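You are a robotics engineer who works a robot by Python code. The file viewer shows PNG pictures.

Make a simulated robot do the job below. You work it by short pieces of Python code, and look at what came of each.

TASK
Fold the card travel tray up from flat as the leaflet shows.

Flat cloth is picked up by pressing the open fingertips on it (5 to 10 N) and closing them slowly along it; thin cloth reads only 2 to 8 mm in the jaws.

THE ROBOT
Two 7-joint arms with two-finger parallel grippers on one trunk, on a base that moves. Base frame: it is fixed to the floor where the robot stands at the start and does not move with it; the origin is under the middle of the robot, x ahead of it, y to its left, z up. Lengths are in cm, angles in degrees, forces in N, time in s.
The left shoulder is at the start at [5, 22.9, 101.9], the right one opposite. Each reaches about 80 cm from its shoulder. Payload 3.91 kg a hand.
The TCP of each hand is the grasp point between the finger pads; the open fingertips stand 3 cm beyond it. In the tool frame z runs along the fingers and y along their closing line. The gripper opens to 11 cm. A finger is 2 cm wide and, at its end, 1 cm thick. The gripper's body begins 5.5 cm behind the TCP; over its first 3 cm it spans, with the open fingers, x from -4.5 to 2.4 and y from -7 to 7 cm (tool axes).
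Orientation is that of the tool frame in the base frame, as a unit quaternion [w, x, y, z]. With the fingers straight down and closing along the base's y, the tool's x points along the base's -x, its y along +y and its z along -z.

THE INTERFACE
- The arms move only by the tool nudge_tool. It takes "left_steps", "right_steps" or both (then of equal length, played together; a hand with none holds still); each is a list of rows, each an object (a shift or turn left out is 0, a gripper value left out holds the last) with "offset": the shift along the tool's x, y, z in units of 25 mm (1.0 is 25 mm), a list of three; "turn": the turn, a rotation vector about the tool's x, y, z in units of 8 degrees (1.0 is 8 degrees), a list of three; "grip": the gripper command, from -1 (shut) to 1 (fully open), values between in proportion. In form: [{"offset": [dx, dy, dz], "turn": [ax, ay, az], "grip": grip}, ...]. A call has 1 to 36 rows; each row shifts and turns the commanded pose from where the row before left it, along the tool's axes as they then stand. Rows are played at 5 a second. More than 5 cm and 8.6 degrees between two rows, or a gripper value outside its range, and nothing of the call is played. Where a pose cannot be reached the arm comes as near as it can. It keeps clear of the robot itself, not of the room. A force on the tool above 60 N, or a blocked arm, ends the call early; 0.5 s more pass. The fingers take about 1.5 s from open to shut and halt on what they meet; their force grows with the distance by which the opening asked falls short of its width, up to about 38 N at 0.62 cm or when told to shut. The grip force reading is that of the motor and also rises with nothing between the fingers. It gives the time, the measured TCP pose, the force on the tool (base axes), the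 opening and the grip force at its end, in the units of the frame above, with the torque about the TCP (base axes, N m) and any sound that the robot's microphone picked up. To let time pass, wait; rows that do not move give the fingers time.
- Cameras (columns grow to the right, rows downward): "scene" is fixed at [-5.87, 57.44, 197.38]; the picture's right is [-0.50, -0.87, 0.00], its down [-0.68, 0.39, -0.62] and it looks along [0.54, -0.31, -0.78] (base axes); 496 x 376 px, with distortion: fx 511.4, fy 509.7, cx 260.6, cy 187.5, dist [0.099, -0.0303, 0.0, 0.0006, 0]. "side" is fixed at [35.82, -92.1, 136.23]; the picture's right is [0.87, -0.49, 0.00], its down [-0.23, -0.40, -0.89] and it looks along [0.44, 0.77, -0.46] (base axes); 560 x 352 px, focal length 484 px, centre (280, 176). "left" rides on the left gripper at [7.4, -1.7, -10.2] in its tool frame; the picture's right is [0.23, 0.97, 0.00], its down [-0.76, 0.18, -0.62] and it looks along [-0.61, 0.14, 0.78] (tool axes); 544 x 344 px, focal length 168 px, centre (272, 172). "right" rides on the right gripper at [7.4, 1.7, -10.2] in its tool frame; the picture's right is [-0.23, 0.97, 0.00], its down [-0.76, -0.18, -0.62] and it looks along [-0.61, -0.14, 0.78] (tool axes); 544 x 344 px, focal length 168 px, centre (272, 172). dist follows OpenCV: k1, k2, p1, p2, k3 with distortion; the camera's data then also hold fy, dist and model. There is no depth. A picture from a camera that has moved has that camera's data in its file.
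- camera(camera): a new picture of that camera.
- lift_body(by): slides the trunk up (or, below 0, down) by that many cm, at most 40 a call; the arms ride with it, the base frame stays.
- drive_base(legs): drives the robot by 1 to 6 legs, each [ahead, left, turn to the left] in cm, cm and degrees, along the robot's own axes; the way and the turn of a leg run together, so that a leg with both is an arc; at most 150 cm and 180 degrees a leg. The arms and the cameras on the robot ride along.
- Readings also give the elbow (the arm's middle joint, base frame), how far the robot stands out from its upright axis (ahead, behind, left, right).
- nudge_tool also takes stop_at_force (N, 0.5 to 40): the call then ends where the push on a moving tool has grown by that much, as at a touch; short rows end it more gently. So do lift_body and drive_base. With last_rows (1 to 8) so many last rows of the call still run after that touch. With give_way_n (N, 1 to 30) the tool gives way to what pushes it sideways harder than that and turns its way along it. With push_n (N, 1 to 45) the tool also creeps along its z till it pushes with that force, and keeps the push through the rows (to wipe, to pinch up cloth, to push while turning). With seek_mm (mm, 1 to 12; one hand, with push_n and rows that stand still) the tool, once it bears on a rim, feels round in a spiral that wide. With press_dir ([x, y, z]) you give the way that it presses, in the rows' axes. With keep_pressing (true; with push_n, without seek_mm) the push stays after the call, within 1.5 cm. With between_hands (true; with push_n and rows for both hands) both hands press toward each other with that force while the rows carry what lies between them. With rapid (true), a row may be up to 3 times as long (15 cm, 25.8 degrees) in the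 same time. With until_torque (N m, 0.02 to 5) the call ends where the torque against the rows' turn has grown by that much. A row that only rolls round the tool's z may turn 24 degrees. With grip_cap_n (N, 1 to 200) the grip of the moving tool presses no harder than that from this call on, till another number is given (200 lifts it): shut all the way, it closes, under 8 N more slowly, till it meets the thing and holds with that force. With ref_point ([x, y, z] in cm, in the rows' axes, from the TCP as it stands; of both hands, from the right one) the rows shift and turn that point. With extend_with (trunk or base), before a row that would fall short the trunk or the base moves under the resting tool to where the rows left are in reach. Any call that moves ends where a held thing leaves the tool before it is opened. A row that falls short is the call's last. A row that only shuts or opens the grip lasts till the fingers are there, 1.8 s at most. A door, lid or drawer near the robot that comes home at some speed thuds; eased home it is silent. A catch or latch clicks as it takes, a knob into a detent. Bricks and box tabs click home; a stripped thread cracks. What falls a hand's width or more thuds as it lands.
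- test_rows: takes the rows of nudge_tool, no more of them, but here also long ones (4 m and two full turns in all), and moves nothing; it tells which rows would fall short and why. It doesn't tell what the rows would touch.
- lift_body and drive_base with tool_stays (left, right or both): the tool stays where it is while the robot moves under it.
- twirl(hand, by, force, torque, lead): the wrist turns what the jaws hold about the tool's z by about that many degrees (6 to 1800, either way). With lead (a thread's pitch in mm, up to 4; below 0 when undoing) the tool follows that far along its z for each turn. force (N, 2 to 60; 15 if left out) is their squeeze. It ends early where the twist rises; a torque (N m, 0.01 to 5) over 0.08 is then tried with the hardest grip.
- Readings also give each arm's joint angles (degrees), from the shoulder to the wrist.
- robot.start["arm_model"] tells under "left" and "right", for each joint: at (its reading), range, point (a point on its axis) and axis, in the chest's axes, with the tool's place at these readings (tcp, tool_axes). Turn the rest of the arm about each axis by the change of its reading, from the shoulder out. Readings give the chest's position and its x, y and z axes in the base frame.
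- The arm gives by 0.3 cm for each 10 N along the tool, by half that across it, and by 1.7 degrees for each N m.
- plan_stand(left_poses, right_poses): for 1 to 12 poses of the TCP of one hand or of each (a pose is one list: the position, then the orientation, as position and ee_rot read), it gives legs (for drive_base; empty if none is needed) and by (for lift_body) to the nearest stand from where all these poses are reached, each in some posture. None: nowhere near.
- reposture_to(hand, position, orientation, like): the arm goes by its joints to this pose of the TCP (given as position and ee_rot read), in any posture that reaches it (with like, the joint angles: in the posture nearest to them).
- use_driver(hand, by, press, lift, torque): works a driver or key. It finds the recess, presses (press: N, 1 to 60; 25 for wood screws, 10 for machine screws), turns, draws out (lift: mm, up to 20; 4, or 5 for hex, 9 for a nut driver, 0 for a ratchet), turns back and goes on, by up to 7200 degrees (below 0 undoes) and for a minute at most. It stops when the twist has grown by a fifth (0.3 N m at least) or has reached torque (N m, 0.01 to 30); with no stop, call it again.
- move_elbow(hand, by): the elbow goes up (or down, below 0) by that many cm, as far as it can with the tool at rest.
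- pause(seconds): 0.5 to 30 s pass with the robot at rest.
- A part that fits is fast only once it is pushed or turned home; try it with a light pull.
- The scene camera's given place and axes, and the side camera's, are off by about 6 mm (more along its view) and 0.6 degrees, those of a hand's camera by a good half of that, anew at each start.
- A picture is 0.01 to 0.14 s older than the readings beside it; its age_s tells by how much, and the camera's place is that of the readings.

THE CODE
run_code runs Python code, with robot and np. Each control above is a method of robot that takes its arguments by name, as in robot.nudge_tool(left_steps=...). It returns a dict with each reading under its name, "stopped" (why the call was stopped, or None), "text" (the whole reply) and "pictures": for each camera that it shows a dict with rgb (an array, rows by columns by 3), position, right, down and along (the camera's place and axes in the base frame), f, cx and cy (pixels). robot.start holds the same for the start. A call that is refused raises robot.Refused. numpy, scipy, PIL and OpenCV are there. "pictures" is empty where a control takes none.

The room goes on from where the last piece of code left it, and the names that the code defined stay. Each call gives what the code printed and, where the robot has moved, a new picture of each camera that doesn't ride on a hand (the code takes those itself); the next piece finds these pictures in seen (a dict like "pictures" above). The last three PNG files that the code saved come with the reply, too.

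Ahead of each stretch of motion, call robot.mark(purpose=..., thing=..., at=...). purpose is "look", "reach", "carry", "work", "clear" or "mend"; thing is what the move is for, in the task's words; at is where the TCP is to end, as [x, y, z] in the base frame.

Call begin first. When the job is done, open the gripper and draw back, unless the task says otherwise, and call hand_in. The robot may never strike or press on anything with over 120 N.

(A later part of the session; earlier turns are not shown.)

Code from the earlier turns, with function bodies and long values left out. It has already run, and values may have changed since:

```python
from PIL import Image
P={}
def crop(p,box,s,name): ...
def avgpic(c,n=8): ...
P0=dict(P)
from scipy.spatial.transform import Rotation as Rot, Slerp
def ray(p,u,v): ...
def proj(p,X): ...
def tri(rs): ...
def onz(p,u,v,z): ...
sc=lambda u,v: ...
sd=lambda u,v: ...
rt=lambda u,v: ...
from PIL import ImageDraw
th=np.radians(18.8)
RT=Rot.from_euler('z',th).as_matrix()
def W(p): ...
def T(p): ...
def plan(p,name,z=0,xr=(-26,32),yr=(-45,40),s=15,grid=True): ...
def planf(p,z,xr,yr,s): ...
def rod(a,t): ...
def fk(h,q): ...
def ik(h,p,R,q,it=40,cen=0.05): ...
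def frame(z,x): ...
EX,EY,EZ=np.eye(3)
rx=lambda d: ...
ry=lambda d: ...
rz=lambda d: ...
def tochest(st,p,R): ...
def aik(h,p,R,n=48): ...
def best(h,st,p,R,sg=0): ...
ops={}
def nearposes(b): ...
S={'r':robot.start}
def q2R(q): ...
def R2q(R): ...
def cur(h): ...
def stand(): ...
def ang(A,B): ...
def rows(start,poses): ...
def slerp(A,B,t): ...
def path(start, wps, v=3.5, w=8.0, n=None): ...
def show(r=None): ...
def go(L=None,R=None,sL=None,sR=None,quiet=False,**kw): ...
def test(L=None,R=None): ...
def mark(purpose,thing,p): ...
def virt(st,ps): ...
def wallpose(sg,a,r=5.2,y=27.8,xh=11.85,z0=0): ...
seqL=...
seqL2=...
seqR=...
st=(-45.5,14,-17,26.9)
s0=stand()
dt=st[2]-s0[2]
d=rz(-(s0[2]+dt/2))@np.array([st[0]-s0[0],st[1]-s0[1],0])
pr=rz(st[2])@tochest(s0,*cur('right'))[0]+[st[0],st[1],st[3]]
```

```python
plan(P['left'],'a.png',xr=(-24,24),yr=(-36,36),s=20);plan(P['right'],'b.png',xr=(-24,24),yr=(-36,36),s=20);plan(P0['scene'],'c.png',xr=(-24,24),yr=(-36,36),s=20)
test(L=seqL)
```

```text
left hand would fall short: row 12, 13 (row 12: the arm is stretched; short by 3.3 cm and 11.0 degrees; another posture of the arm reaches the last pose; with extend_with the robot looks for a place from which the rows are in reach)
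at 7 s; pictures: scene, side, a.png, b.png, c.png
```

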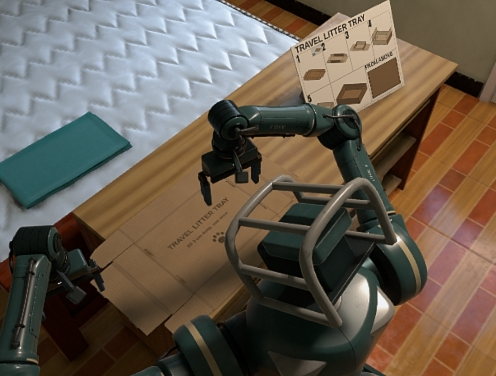

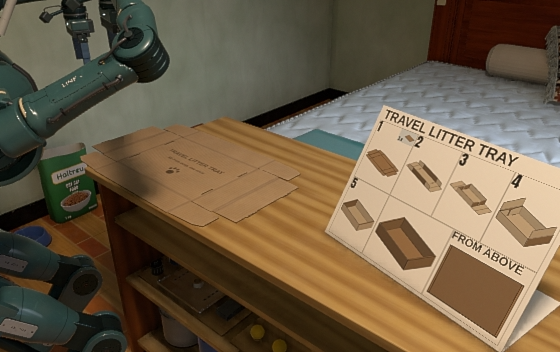

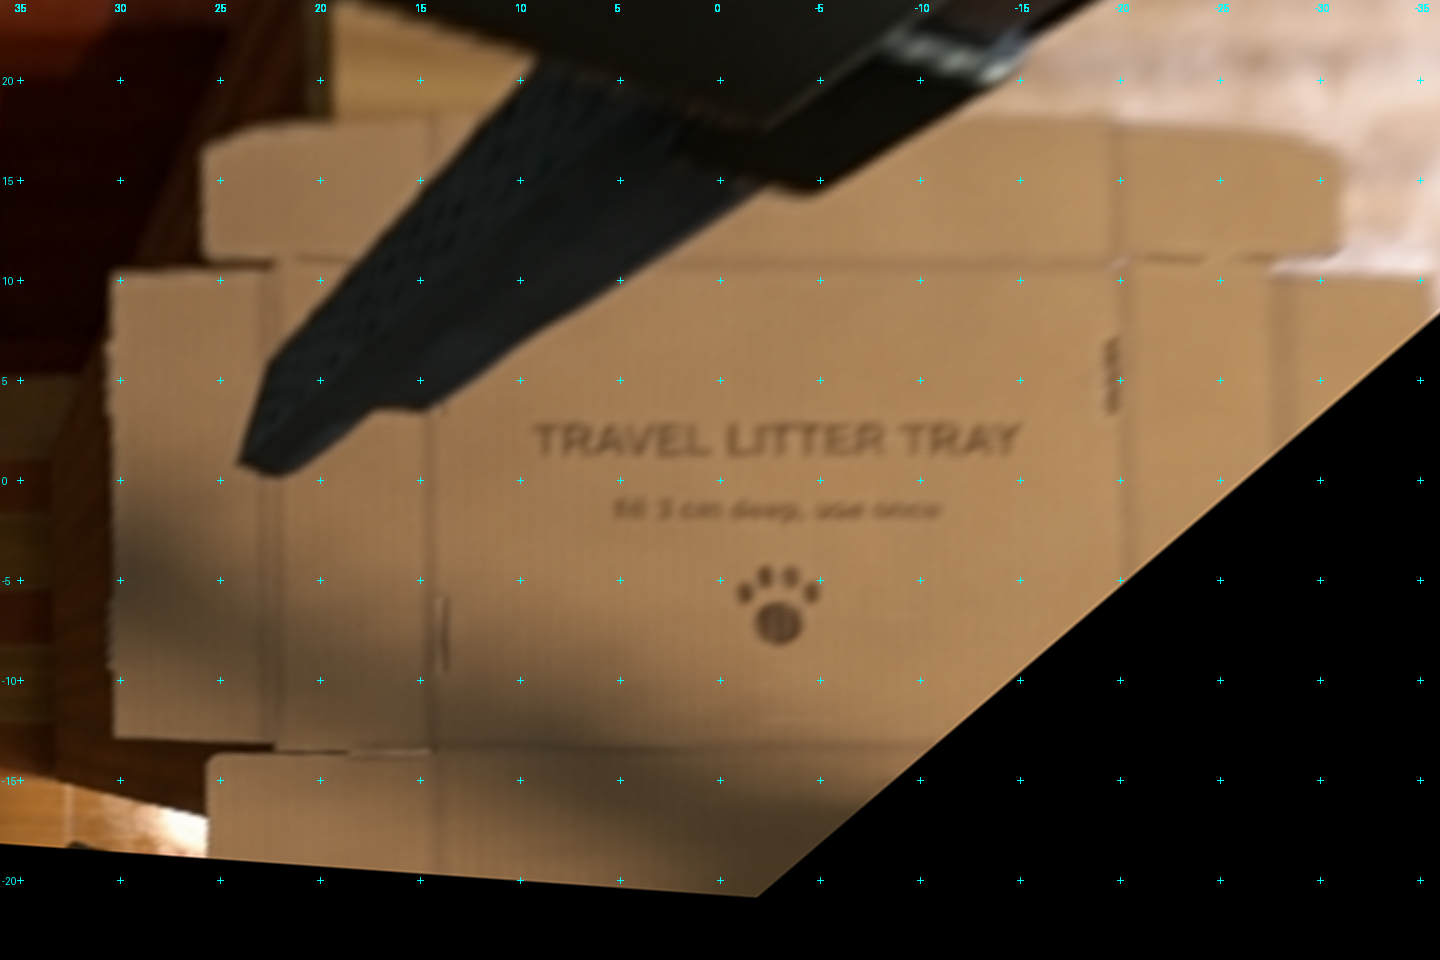

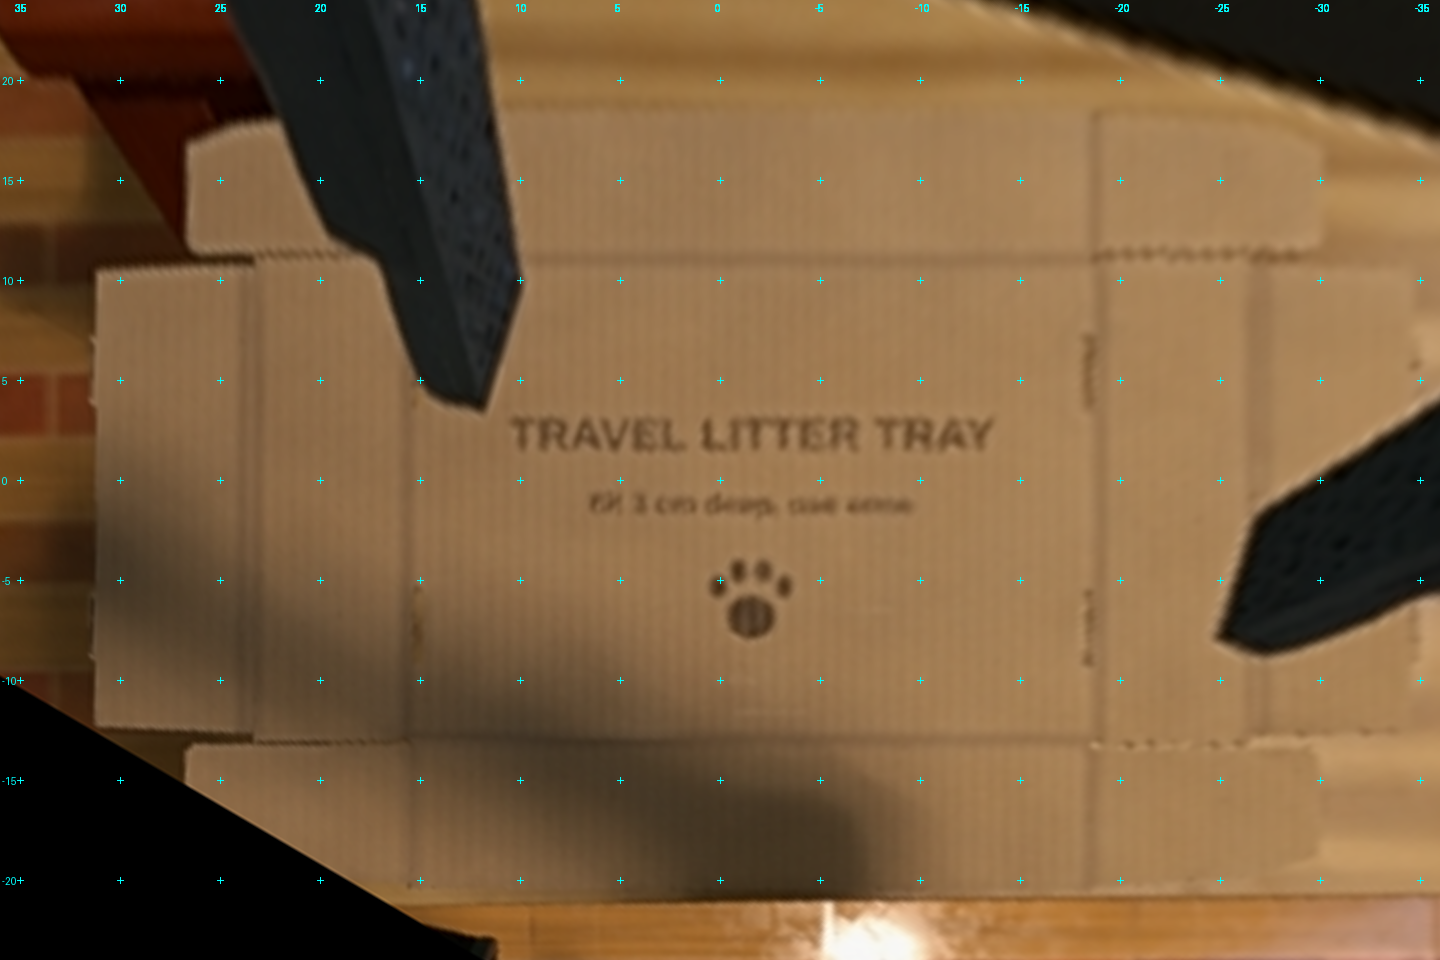

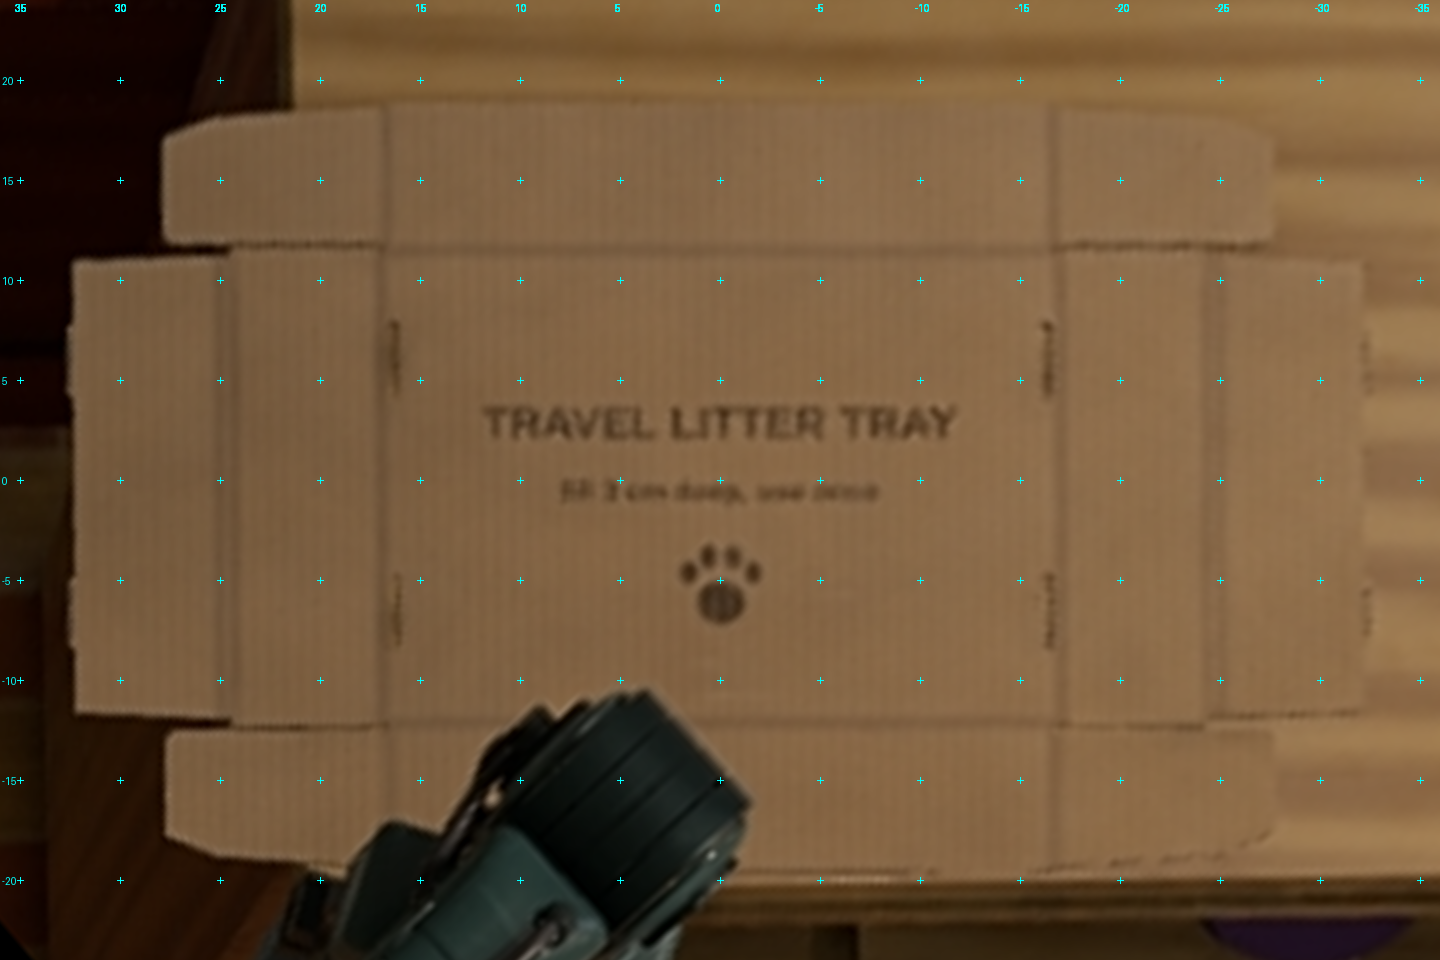

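```python
C0=W([-1.45,-1.7,0.9])
Lp=path(cur('left'),[([-16,37,4],slerp(cur('left')[1],wallpose(-1,0)[1],0.9),4.0),(*wallpose(-1,0,y=33.5),4.0,2.0)],v=3,w=7)
RH=frame(-EZ,EY)
Rp=path(cur('right'),[([0,-1,10],RH,11),([0,-1,6],RH,11,1.5)],n=len(Lp))
print(len(Lp));r=test(Lp,Rp)
if 'every row' in r['text']:
    mark('reach','card travel tray: floor and near side wall',Lp[-1][0])
    go(Lp,Rp)
    for c in P: P[c]=avgpic(c,4)
    P2=dict(P); S2=S['r']
    crop(P['left'],None,2.5,'a.png');crop(P['right'],None,2.5,'b.png')
```

```text
15
every row is in reach
t 11.9 stopped: None stand [-46.49  14.37 -17.3   26.01]
left p [-17.02  33.56  -0.05] z [ 0. -1. -0.] x [-1. -0.  0.] F [ 0.06 -1.08 -0.8 ] M [-0.03  0.02 -0.02] open 3.97 0.0 
   q [-36.6, 18.8, 33.3, 114.9, 123.0, -92.2, -0.1] elbow [-47.12  50.29   1.67]
right p [-0.14 -1.08  6.07] z [-0. -0. -1.] x [ 0.  1. -0.] F [-0.13 -0.38  1.4 ] M [0.   0.01 0.  ] open 11.02 0.1 
   q [98.8, 11.8, -104.2, 80.3, -79.3, 79.5, -40.6] elbow [-20.87 -21.97  30.33]
  > left joints allow a turn about the tool's z of: [180.0, -210.0]
  > right joints allow a turn about the tool's z of: [230.0, -130.0]
  > stops so far: 1
at 12 s; pictures: scene, side, a.png, b.png
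```

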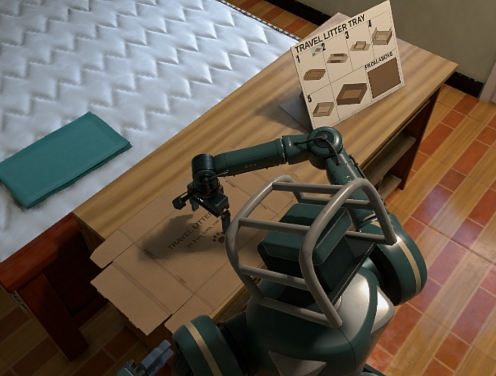

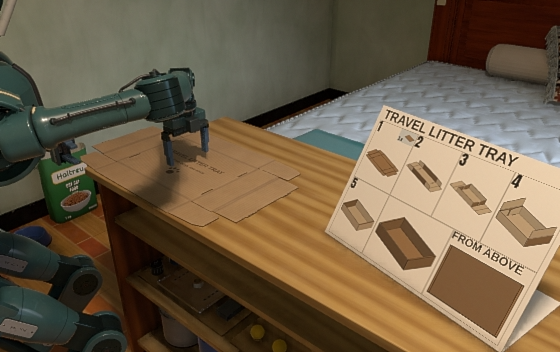

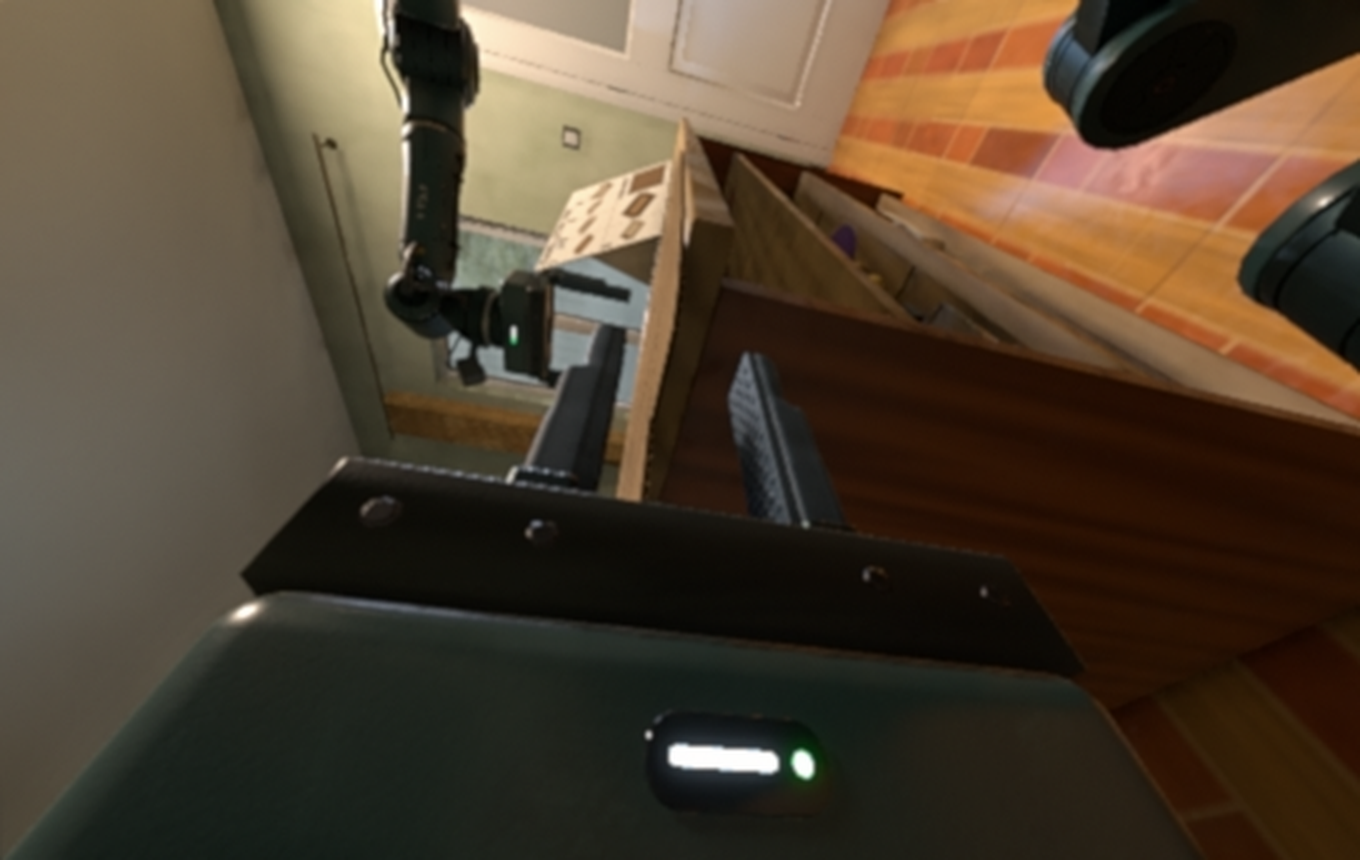

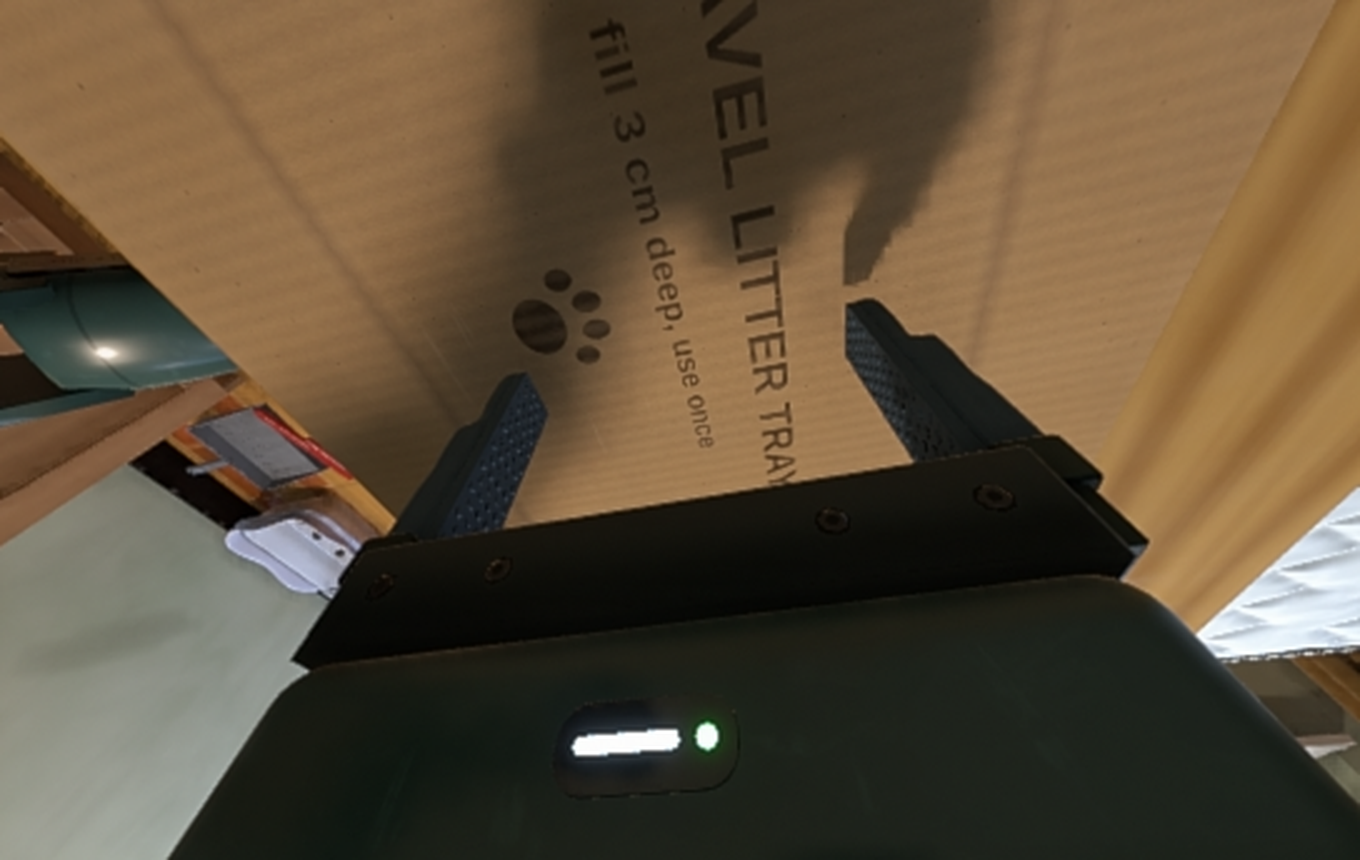

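```python
mark('work','card travel tray: hold the floor down',[0,-1,3])
go(R=path(cur('right'),[([0,-1,4.2],RH,None,0.6),([0,-1,1.8],RH,None,0.2)]),stop_at_force=5)
p,R=cur('right')
go(R=[(p,R)]*6,push_n=15,keep_pressing=True)
for c in P: P[c]=avgpic(c,4)
P3=dict(P); S3=S['r']
plan(P2['right'],'a.png',z=cur('right')[0][2]-3,xr=(-22,22),yr=(-15,15),s=24);plan(P3['right'],'b.png',z=cur('right')[0][2]-3,xr=(-22,22),yr=(-15,15),s=24)
crop(P['left'],(200,30,360,220),6,'c.png')
```

```text
t 14.5 stopped: stopped in row 10 (right hand): the force on the tool changed by as much as was asked; the commanded pose now lies on the row's line, as far along as the tool got stand [-46.49  14.37 -17.3   26.01]
left p [-17.01  33.59  -0.03] z [ 0. -1. -0.] x [-1. -0.  0.] F [-0.82  0.7  -0.7 ] M [-0.01 -0.03 -0.01] open 3.97 0.1 
   q [-36.6, 18.9, 33.4, 115.0, 123.0, -92.2, 0.0] elbow [-47.12  50.29   1.67]
right p [-0.02 -0.96  3.49] z [ 0.01  0.   -1.  ] x [0. 1. 0.] F [ 0.25 -0.51  0.4 ] M [0.01 0.03 0.02] open 11.02 0.0 
   q [96.2, 11.4, -105.5, 79.7, -81.3, 77.0, -40.5] elbow [-20.49 -21.63  28.49]
  > right joints allow a turn about the tool's z of: [230.0, -130.0]
  > stops so far: 1
  > stopped in row 10 (right hand): the force on the tool changed by as much as was asked; the commanded pose now lies on the row's line, as far along as the tool got
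t 15.9 stopped: None stand [-46.49  14.37 -17.3   25.92]
left p [-17.06  33.59  -0.02] z [ 0. -1. -0.] x [-1. -0.  0.] F [-0.63  0.32  0.1 ] M [ 0.02  0.02 -0.03] open 3.97 0.0 
   q [-36.6, 18.9, 33.4, 114.9, 122.9, -92.2, -0.1] elbow [-47.12  50.29   1.67]
right p [-0.01 -0.97  3.46] z [ 0.  0. -1.] x [0. 1. 0.] F [-2.22 -1.25 12.9 ] M [-0.08  0.21  0.02] open 11.02 0.0 
   q [96.0, 11.2, -105.4, 79.2, -81.3, 77.2, -40.8] elbow [-20.65 -21.88  28.83]
  > left_mean force: [-0.16, 0.02, -0.02]
  > right_mean force: [-0.49, -1.23, 13.75]
  > right_still pressing with: 15
  > right joints allow a turn about the tool's z of: [230.0, -130.0]
  > stops so far: 1
at 16 s; pictures: scene, side, a.png, b.png, c.png
```

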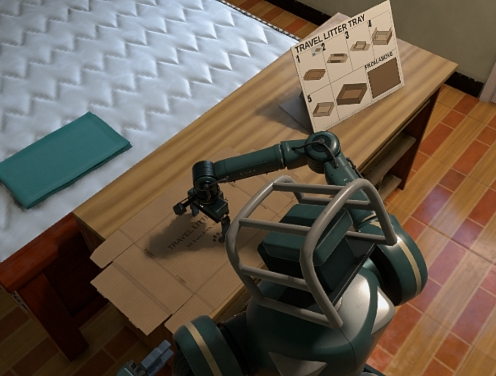

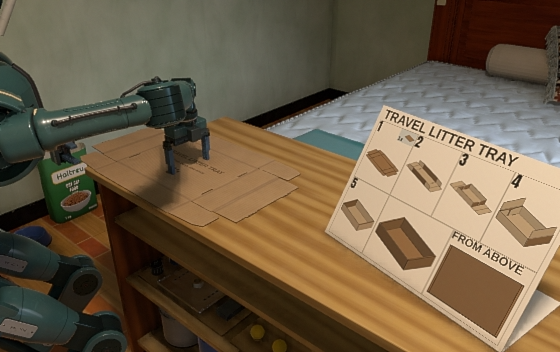

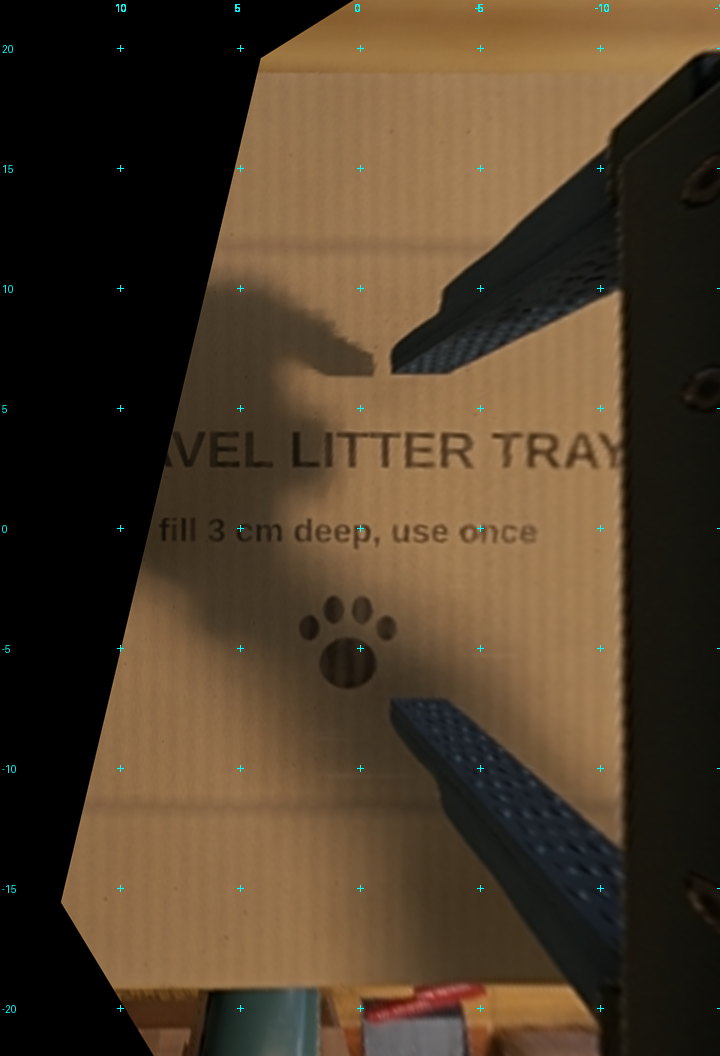

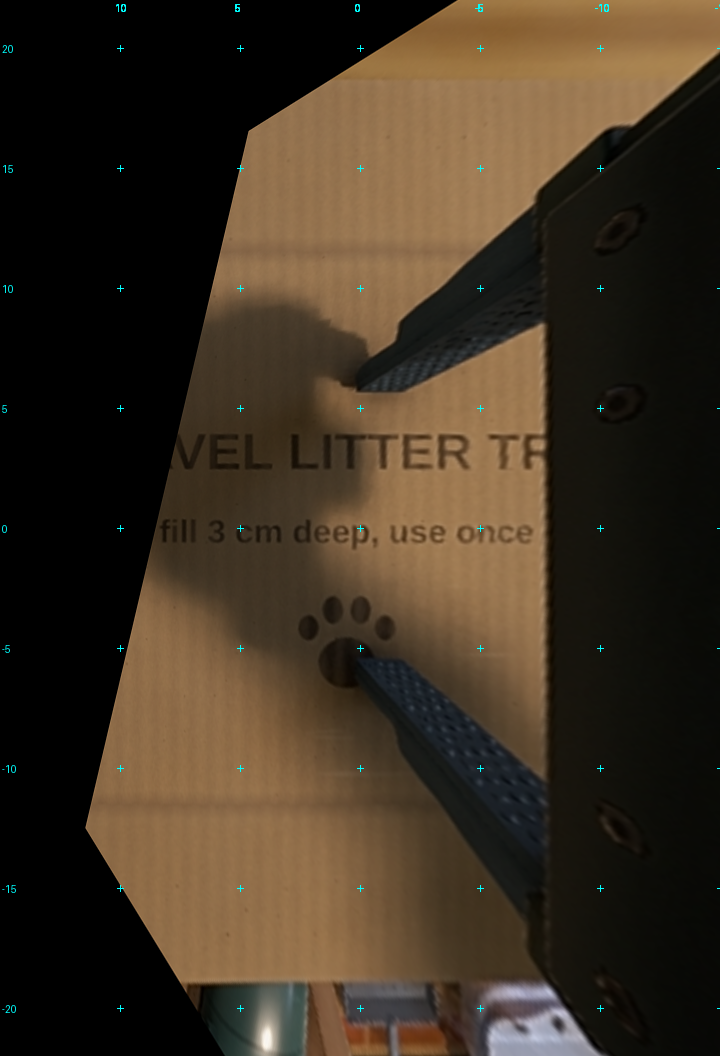

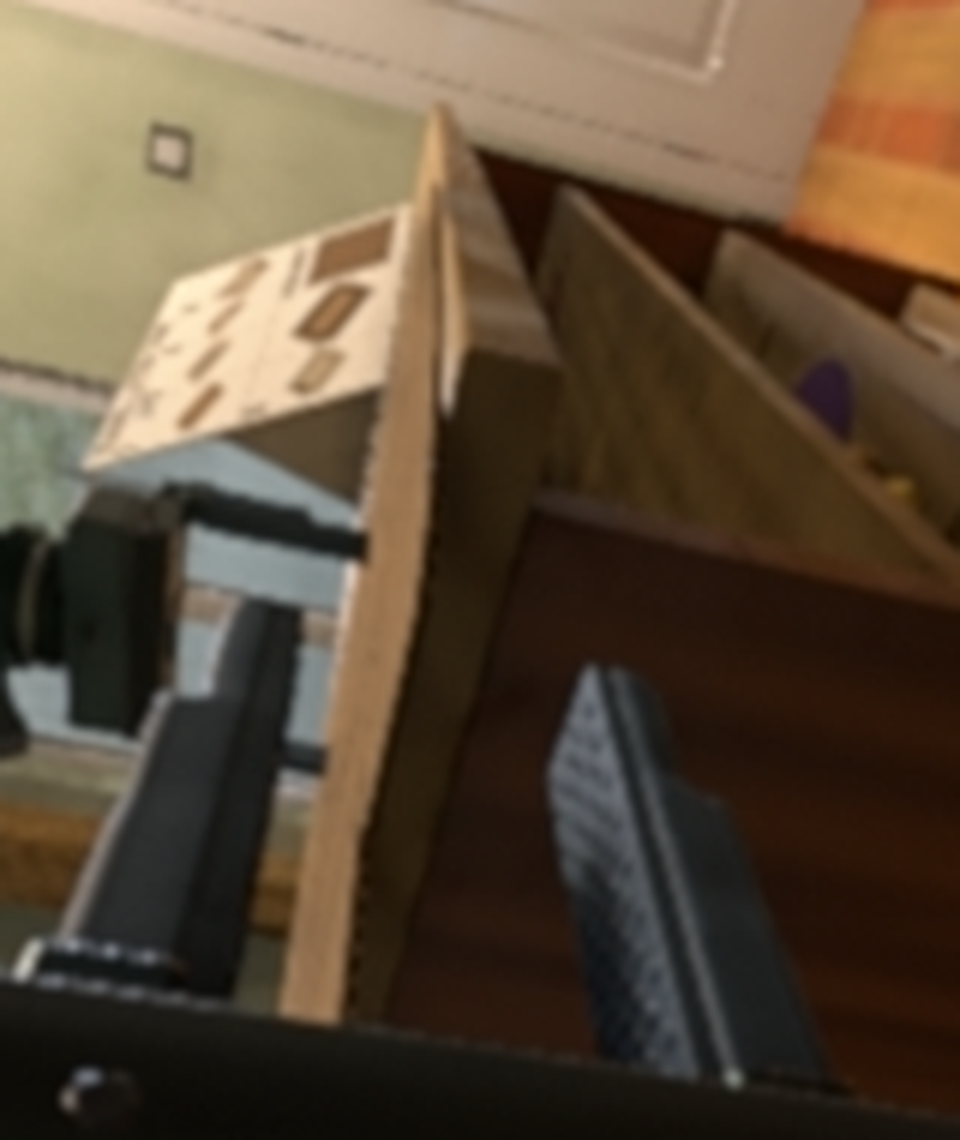

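```python
C0=W([-0.08,0.42,0.48])
XH=11.65;YH=16.8
def wallpose(sg,a,r=5.0,y=27.4,xh=XH,z0=-0.13):
    return np.array([sg*xh,y,z0])+ry(-sg*a)@[sg*r,0,0],ry(-sg*a)@frame(-EY,sg*EX)
def snap():
    for c in P: P[c]=avgpic(c,4)
    return dict(P)
g=wallpose(-1,0)
mark('reach','near side wall, by its ear',g[0])
go(L=path(cur('left'),[(*wallpose(-1,0,y=31),3.0),(*g,2.0)],v=1.5)+[(*g,0.0)]*2,grip_cap_n=20)
P4=snap();crop(P['left'],(150,0,420,250),4,'a.png');crop(P['scene'],(80,130,330,376),4,'b.png')
```

```text
t 18.4 stopped: None stand [-46.41  13.95 -17.3   25.44]
left p [-16.69  27.48  -0.16] z [ 0.   -1.   -0.01] x [-1. -0. -0.] F [-3.42 -0.42 -0.4 ] M [0.03 0.02 0.02] open 0.24 20.0 
   q [-34.2, 15.9, 25.6, 120.7, 116.0, -85.3, 3.1] elbow [-47.01  47.93  -0.05]
right p [ 0.09 -1.38  2.98] z [ 0.  0. -1.] x [0. 1. 0.] F [-0.89 -1.07 15.9 ] M [-0.05  0.32  0.04] open 11.02 0.1 
   q [96.0, 11.2, -105.4, 79.2, -81.3, 77.2, -40.8] elbow [-20.57 -22.3   28.35]
  > left_mean force: [-2.45, -0.86, -0.26]
  > right_mean force: [-0.47, -1.58, 14.53]
  > right_still pressing with: 15
  > left joints allow a turn about the tool's z of: [160.0, -210.0]
  > stops so far: 1
at 18 s; pictures: scene, side, a.png, b.png
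```

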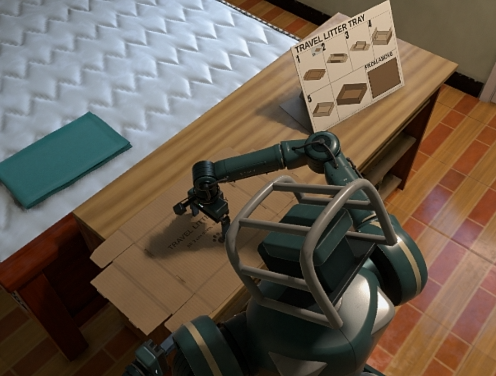

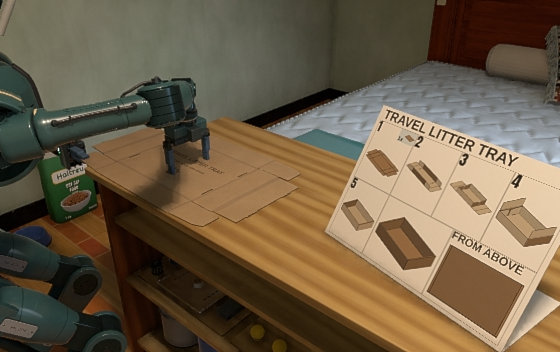

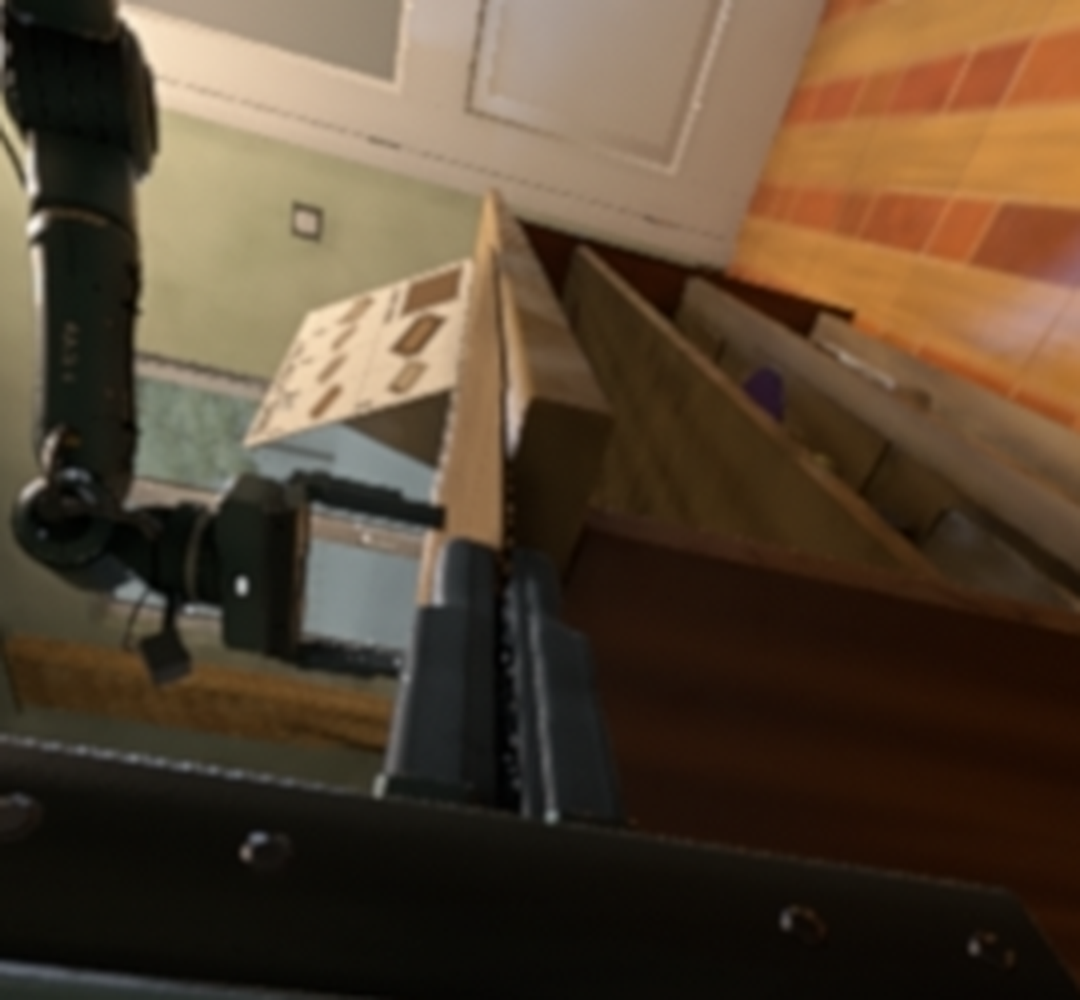

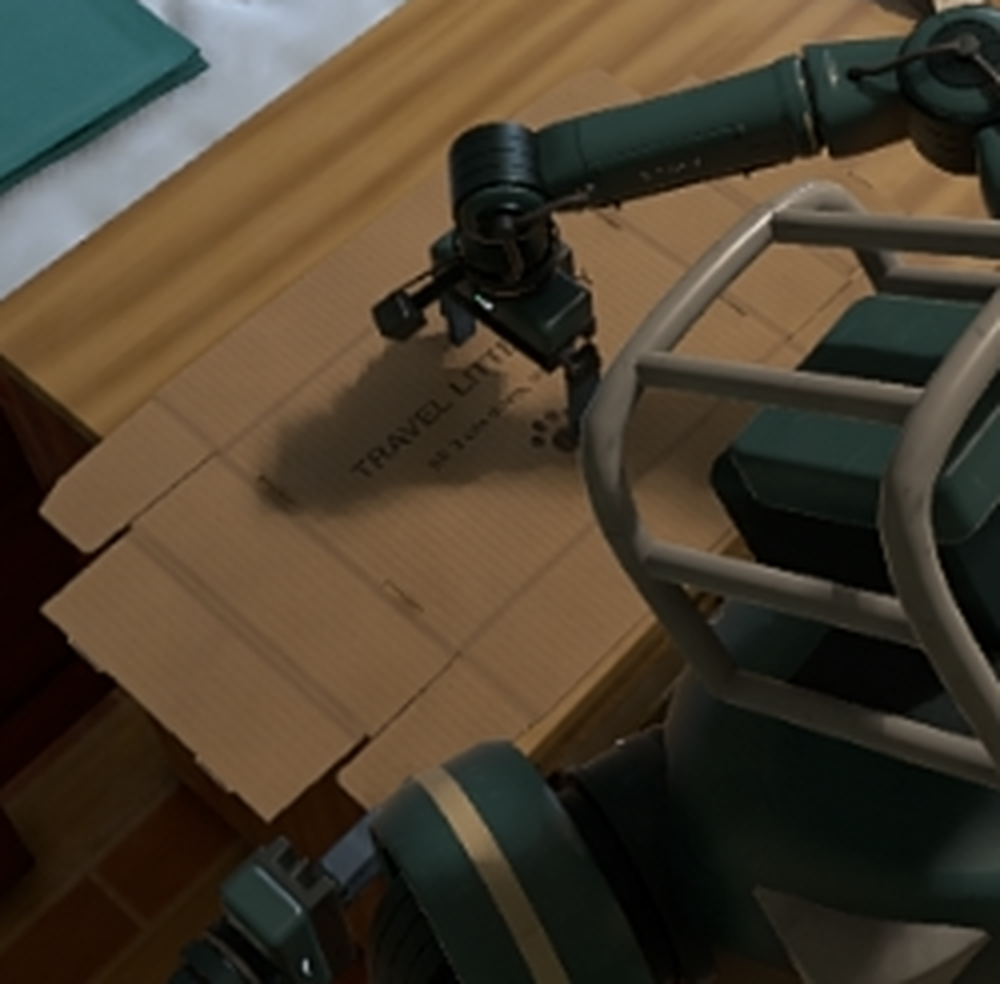

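```python
mark('work','near side wall: fold up',wallpose(-1,108)[0])
Lp=[wallpose(-1,a) for a in np.linspace(0,54,11)[1:]]
go(L=Lp+[Lp[-1]]*2,sL=g)
if np.linalg.norm(S['r']['left_ft_force'])<15 and not S['r']['stopped']:
    Lp2=[wallpose(-1,a) for a in np.linspace(54,108,11)[1:]]
    go(L=Lp2+[Lp2[-1]]*3,sL=Lp[-1])
P5=snap();crop(P['left'],None,2.5,'a.png');crop(P['scene'],(80,130,330,376),4,'b.png');crop(P['right'],None,2.5,'c.png')
```

```text
t 20.9 stopped: None stand [-46.42  13.94 -17.3   25.44]
left p [-14.68  27.52   3.97] z [-0.   -1.   -0.01] x [-0.6  -0.01  0.8 ] F [ 0.83  0.56 -2.7 ] M [ 0.19 -0.28 -0.06] open 0.27 20.1 
   q [-35.6, 29.7, 23.4, 124.5, 125.1, -73.2, 59.1] elbow [-43.66  54.14   3.03]
right p [ 0.09 -1.38  2.98] z [ 0.  0. -1.] x [0. 1. 0.] F [-1.55 -0.84 15.  ] M [-0.05  0.3   0.03] open 11.02 0.1 
   q [96.0, 11.2, -105.4, 79.2, -81.3, 77.2, -40.8] elbow [-20.57 -22.3   28.35]
  > left_mean force: [0.2, -0.34, -2.75]
  > right_mean force: [-0.83, -1.81, 14.99]
  > right_still pressing with: 15
  > left joints allow a turn about the tool's z of: [230.0, -150.0]
  > stops so far: 1
t 23.6 stopped: None stand [-46.42  13.94 -17.3   25.45]
left p [-10.13  27.29   4.83] z [-0. -1. -0.] x [ 0.3  -0.    0.95] F [ 2.08 -1.03  4.8 ] M [ 0.11 -0.39  0.02] open 0.27 20.3 
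   q [-31.6, 45.9, 15.8, 118.8, 137.2, -62.4, 106.9] elbow [-37.39  58.77   6.22]
right p [ 0.09 -1.38  2.98] z [ 0.  0. -1.] x [0. 1. 0.] F [-1.49 -1.29 15.2 ] M [-0.07  0.34 -0.01] open 11.02 0.0 
   q [96.0, 11.2, -105.4, 79.2, -81.3, 77.2, -40.8] elbow [-20.57 -22.3   28.35]
  > left_mean force: [1.85, 0.52, 4.27]
  > right_mean force: [-1.12, -1.18, 14.86]
  > right_still pressing with: 15
  > left joints allow a turn about the tool's z of: [300.0, -90.0]
  > stops so far: 1
at 24 s; pictures: scene, side, a.png, b.png, c.png
```

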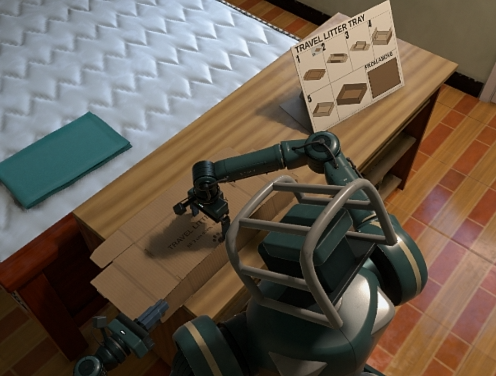

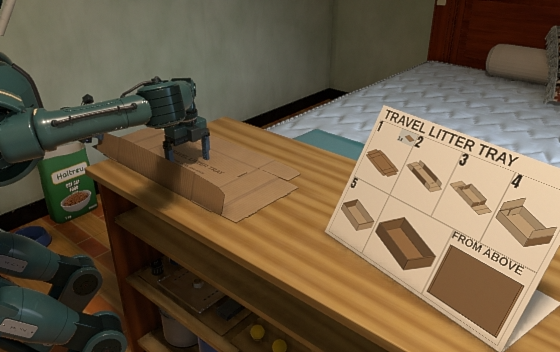

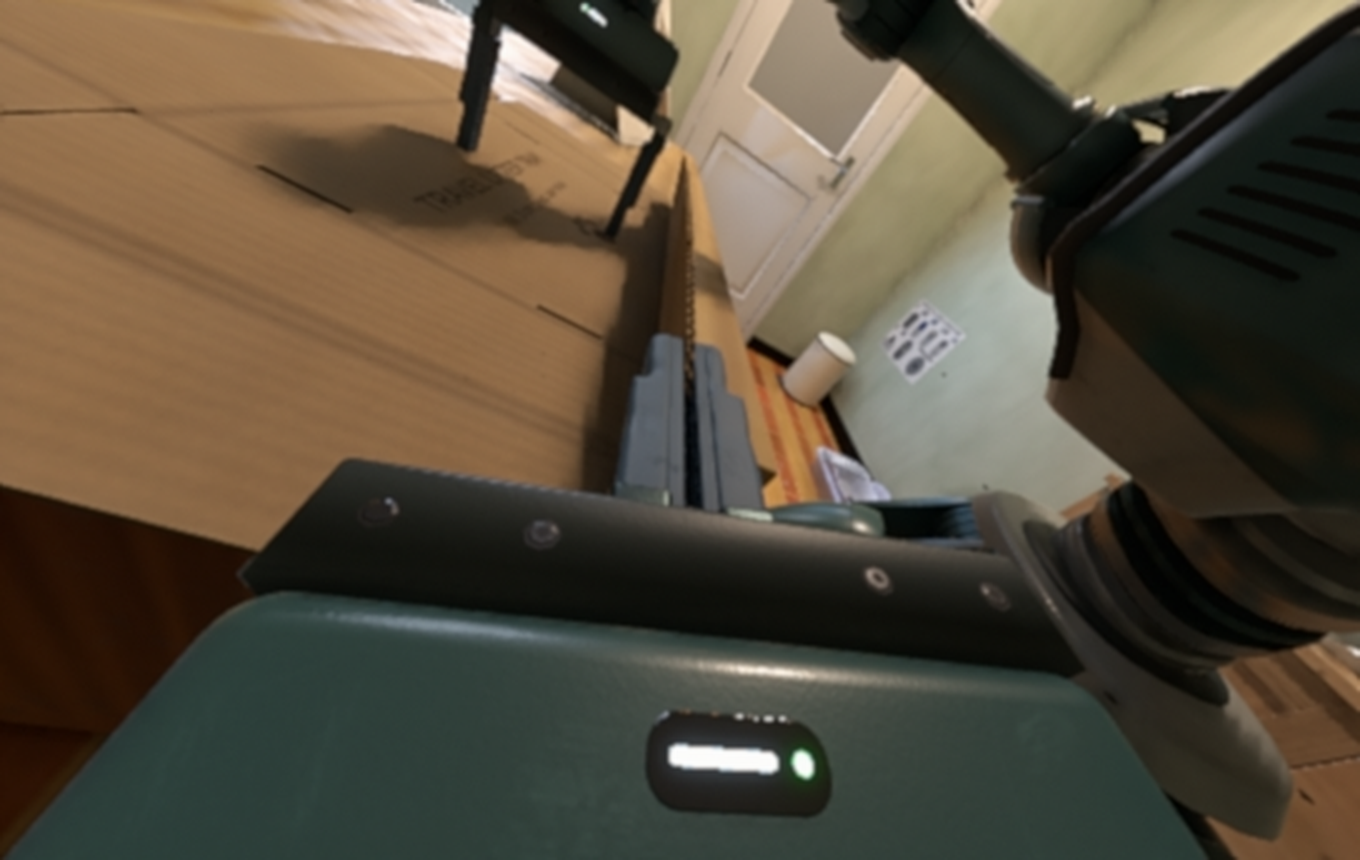

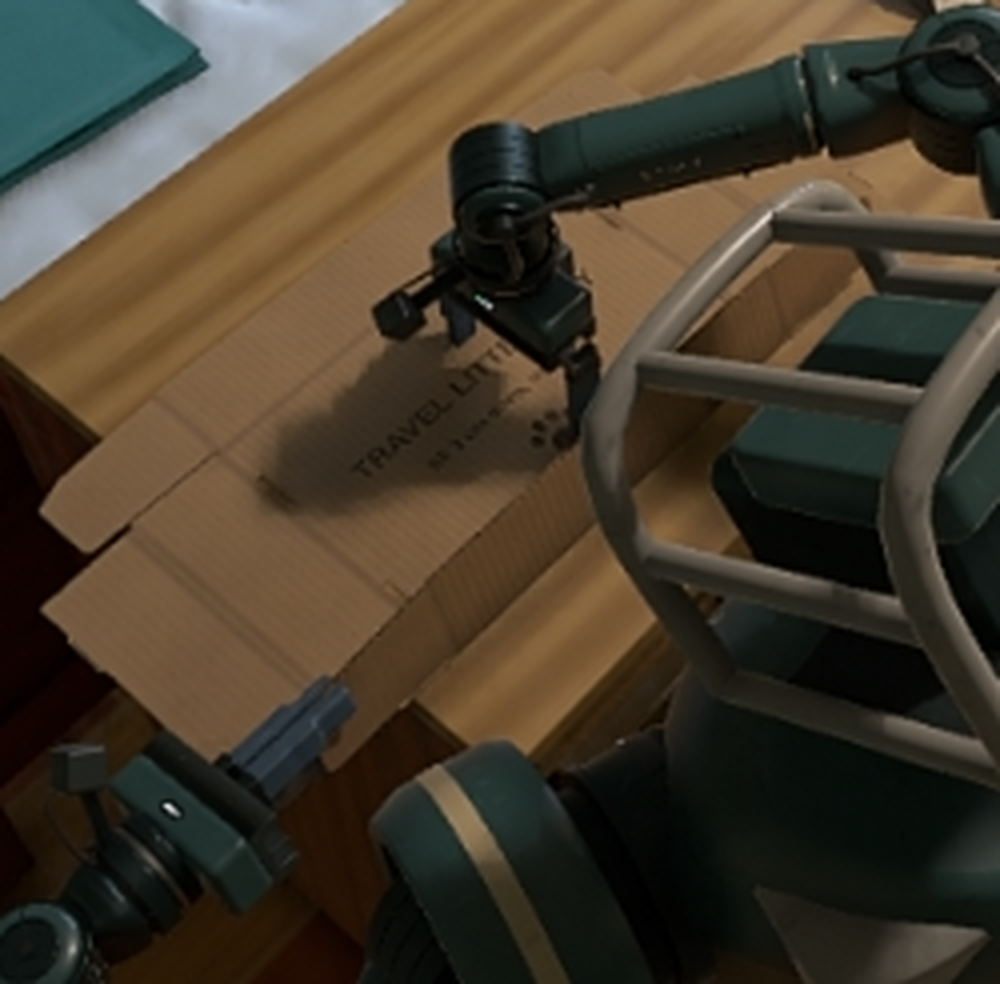

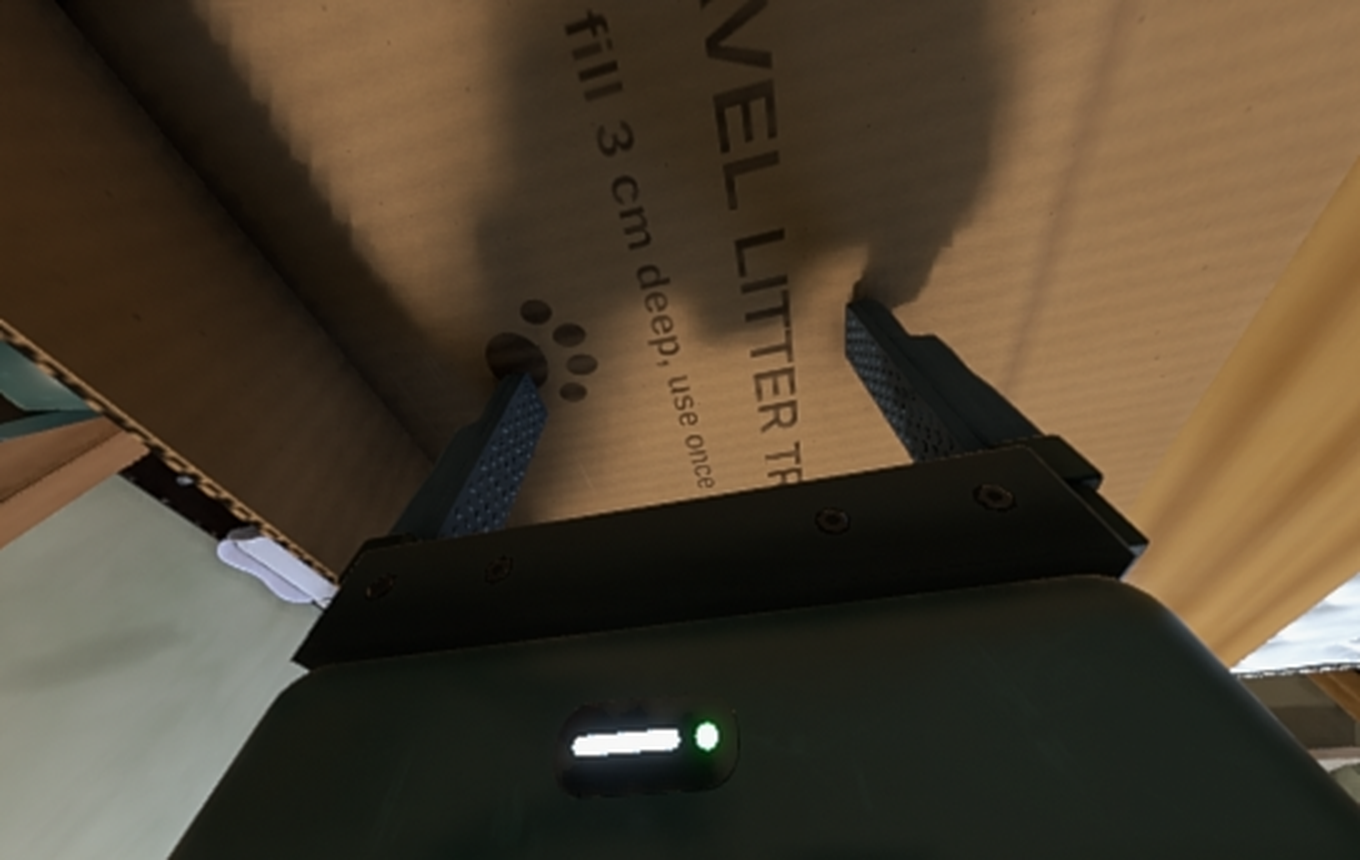

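```python
g=wallpose(-1,108)
mark('clear','near side wall',g[0])
go(L=[(*g,5.0)],sL=g)
P6=snap();crop(P['left'],None,2.5,'a.png')
def overlay(p,segs,name,box=None,s=3,gain=1.0):
    im=Image.fromarray(np.clip(p['rgb']*gain,0,255).astype(np.uint8));box=box or (0,0,im.width,im.height)
    im=im.crop(box);im=im.resize((int(im.width*s),int(im.height*s)),Image.LANCZOS);d=ImageDraw.Draw(im)
    for pts,col in segs:
        pts=np.array(pts,float);X=W(np.vstack([np.linspace(a,b,20) for a,b in zip(pts,pts[1:])]))
        X=X[(X-p['position'])@p['along']>1]
        if len(X)<2: continue
        uv=(proj(p,X)-box[:2])*s;d.line([tuple(a) for a in uv],fill=col)
    im.save(name)
def walltop(sg,a,H=7.25): return [wallpose(sg,a,r=H,y=y)[0] for y in (-16.5,16.5)]
cols=['red','yellow','lime','cyan','magenta']
overlay(P['right'],[(walltop(-1,a),c) for a,c in zip((70,80,90,100,108),cols)],'b.png',(0,0,272,300),4)
overlay(P5['right'],[(walltop(-1,a),c) for a,c in zip((70,80,90,100,108),cols)],'c.png',(0,0,272,300),4)
```

```text
t 25.0 stopped: None stand [-46.41  13.95 -17.3   25.44]
left p [-10.14  27.28   4.82] z [ 0. -1. -0.] x [ 0.3  -0.    0.96] F [-0.12  1.2  -1.1 ] M [ 0.01 -0.03 -0.01] open 5.06 0.4 
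   q [-31.6, 45.9, 15.8, 118.9, 137.1, -62.4, 106.8] elbow [-37.39  58.77   6.22]
right p [ 0.09 -1.38  2.98] z [ 0.  0. -1.] x [0. 1. 0.] F [-1.84 -1.38 15.  ] M [-0.08  0.36  0.02] open 11.02 0.0 
   q [96.0, 11.2, -105.4, 79.2, -81.3, 77.2, -40.8] elbow [-20.57 -22.3   28.35]
  > left_mean force: [-0.34, -0.07, -0.66]
  > right_mean force: [-0.95, -1.53, 14.88]
  > right_still pressing with: 15
  > left joints allow a turn about the tool's z of: [300.0, -80.0]
  > stops so far: 1
at 25 s; pictures: scene, side, a.png, b.png, c.png
```

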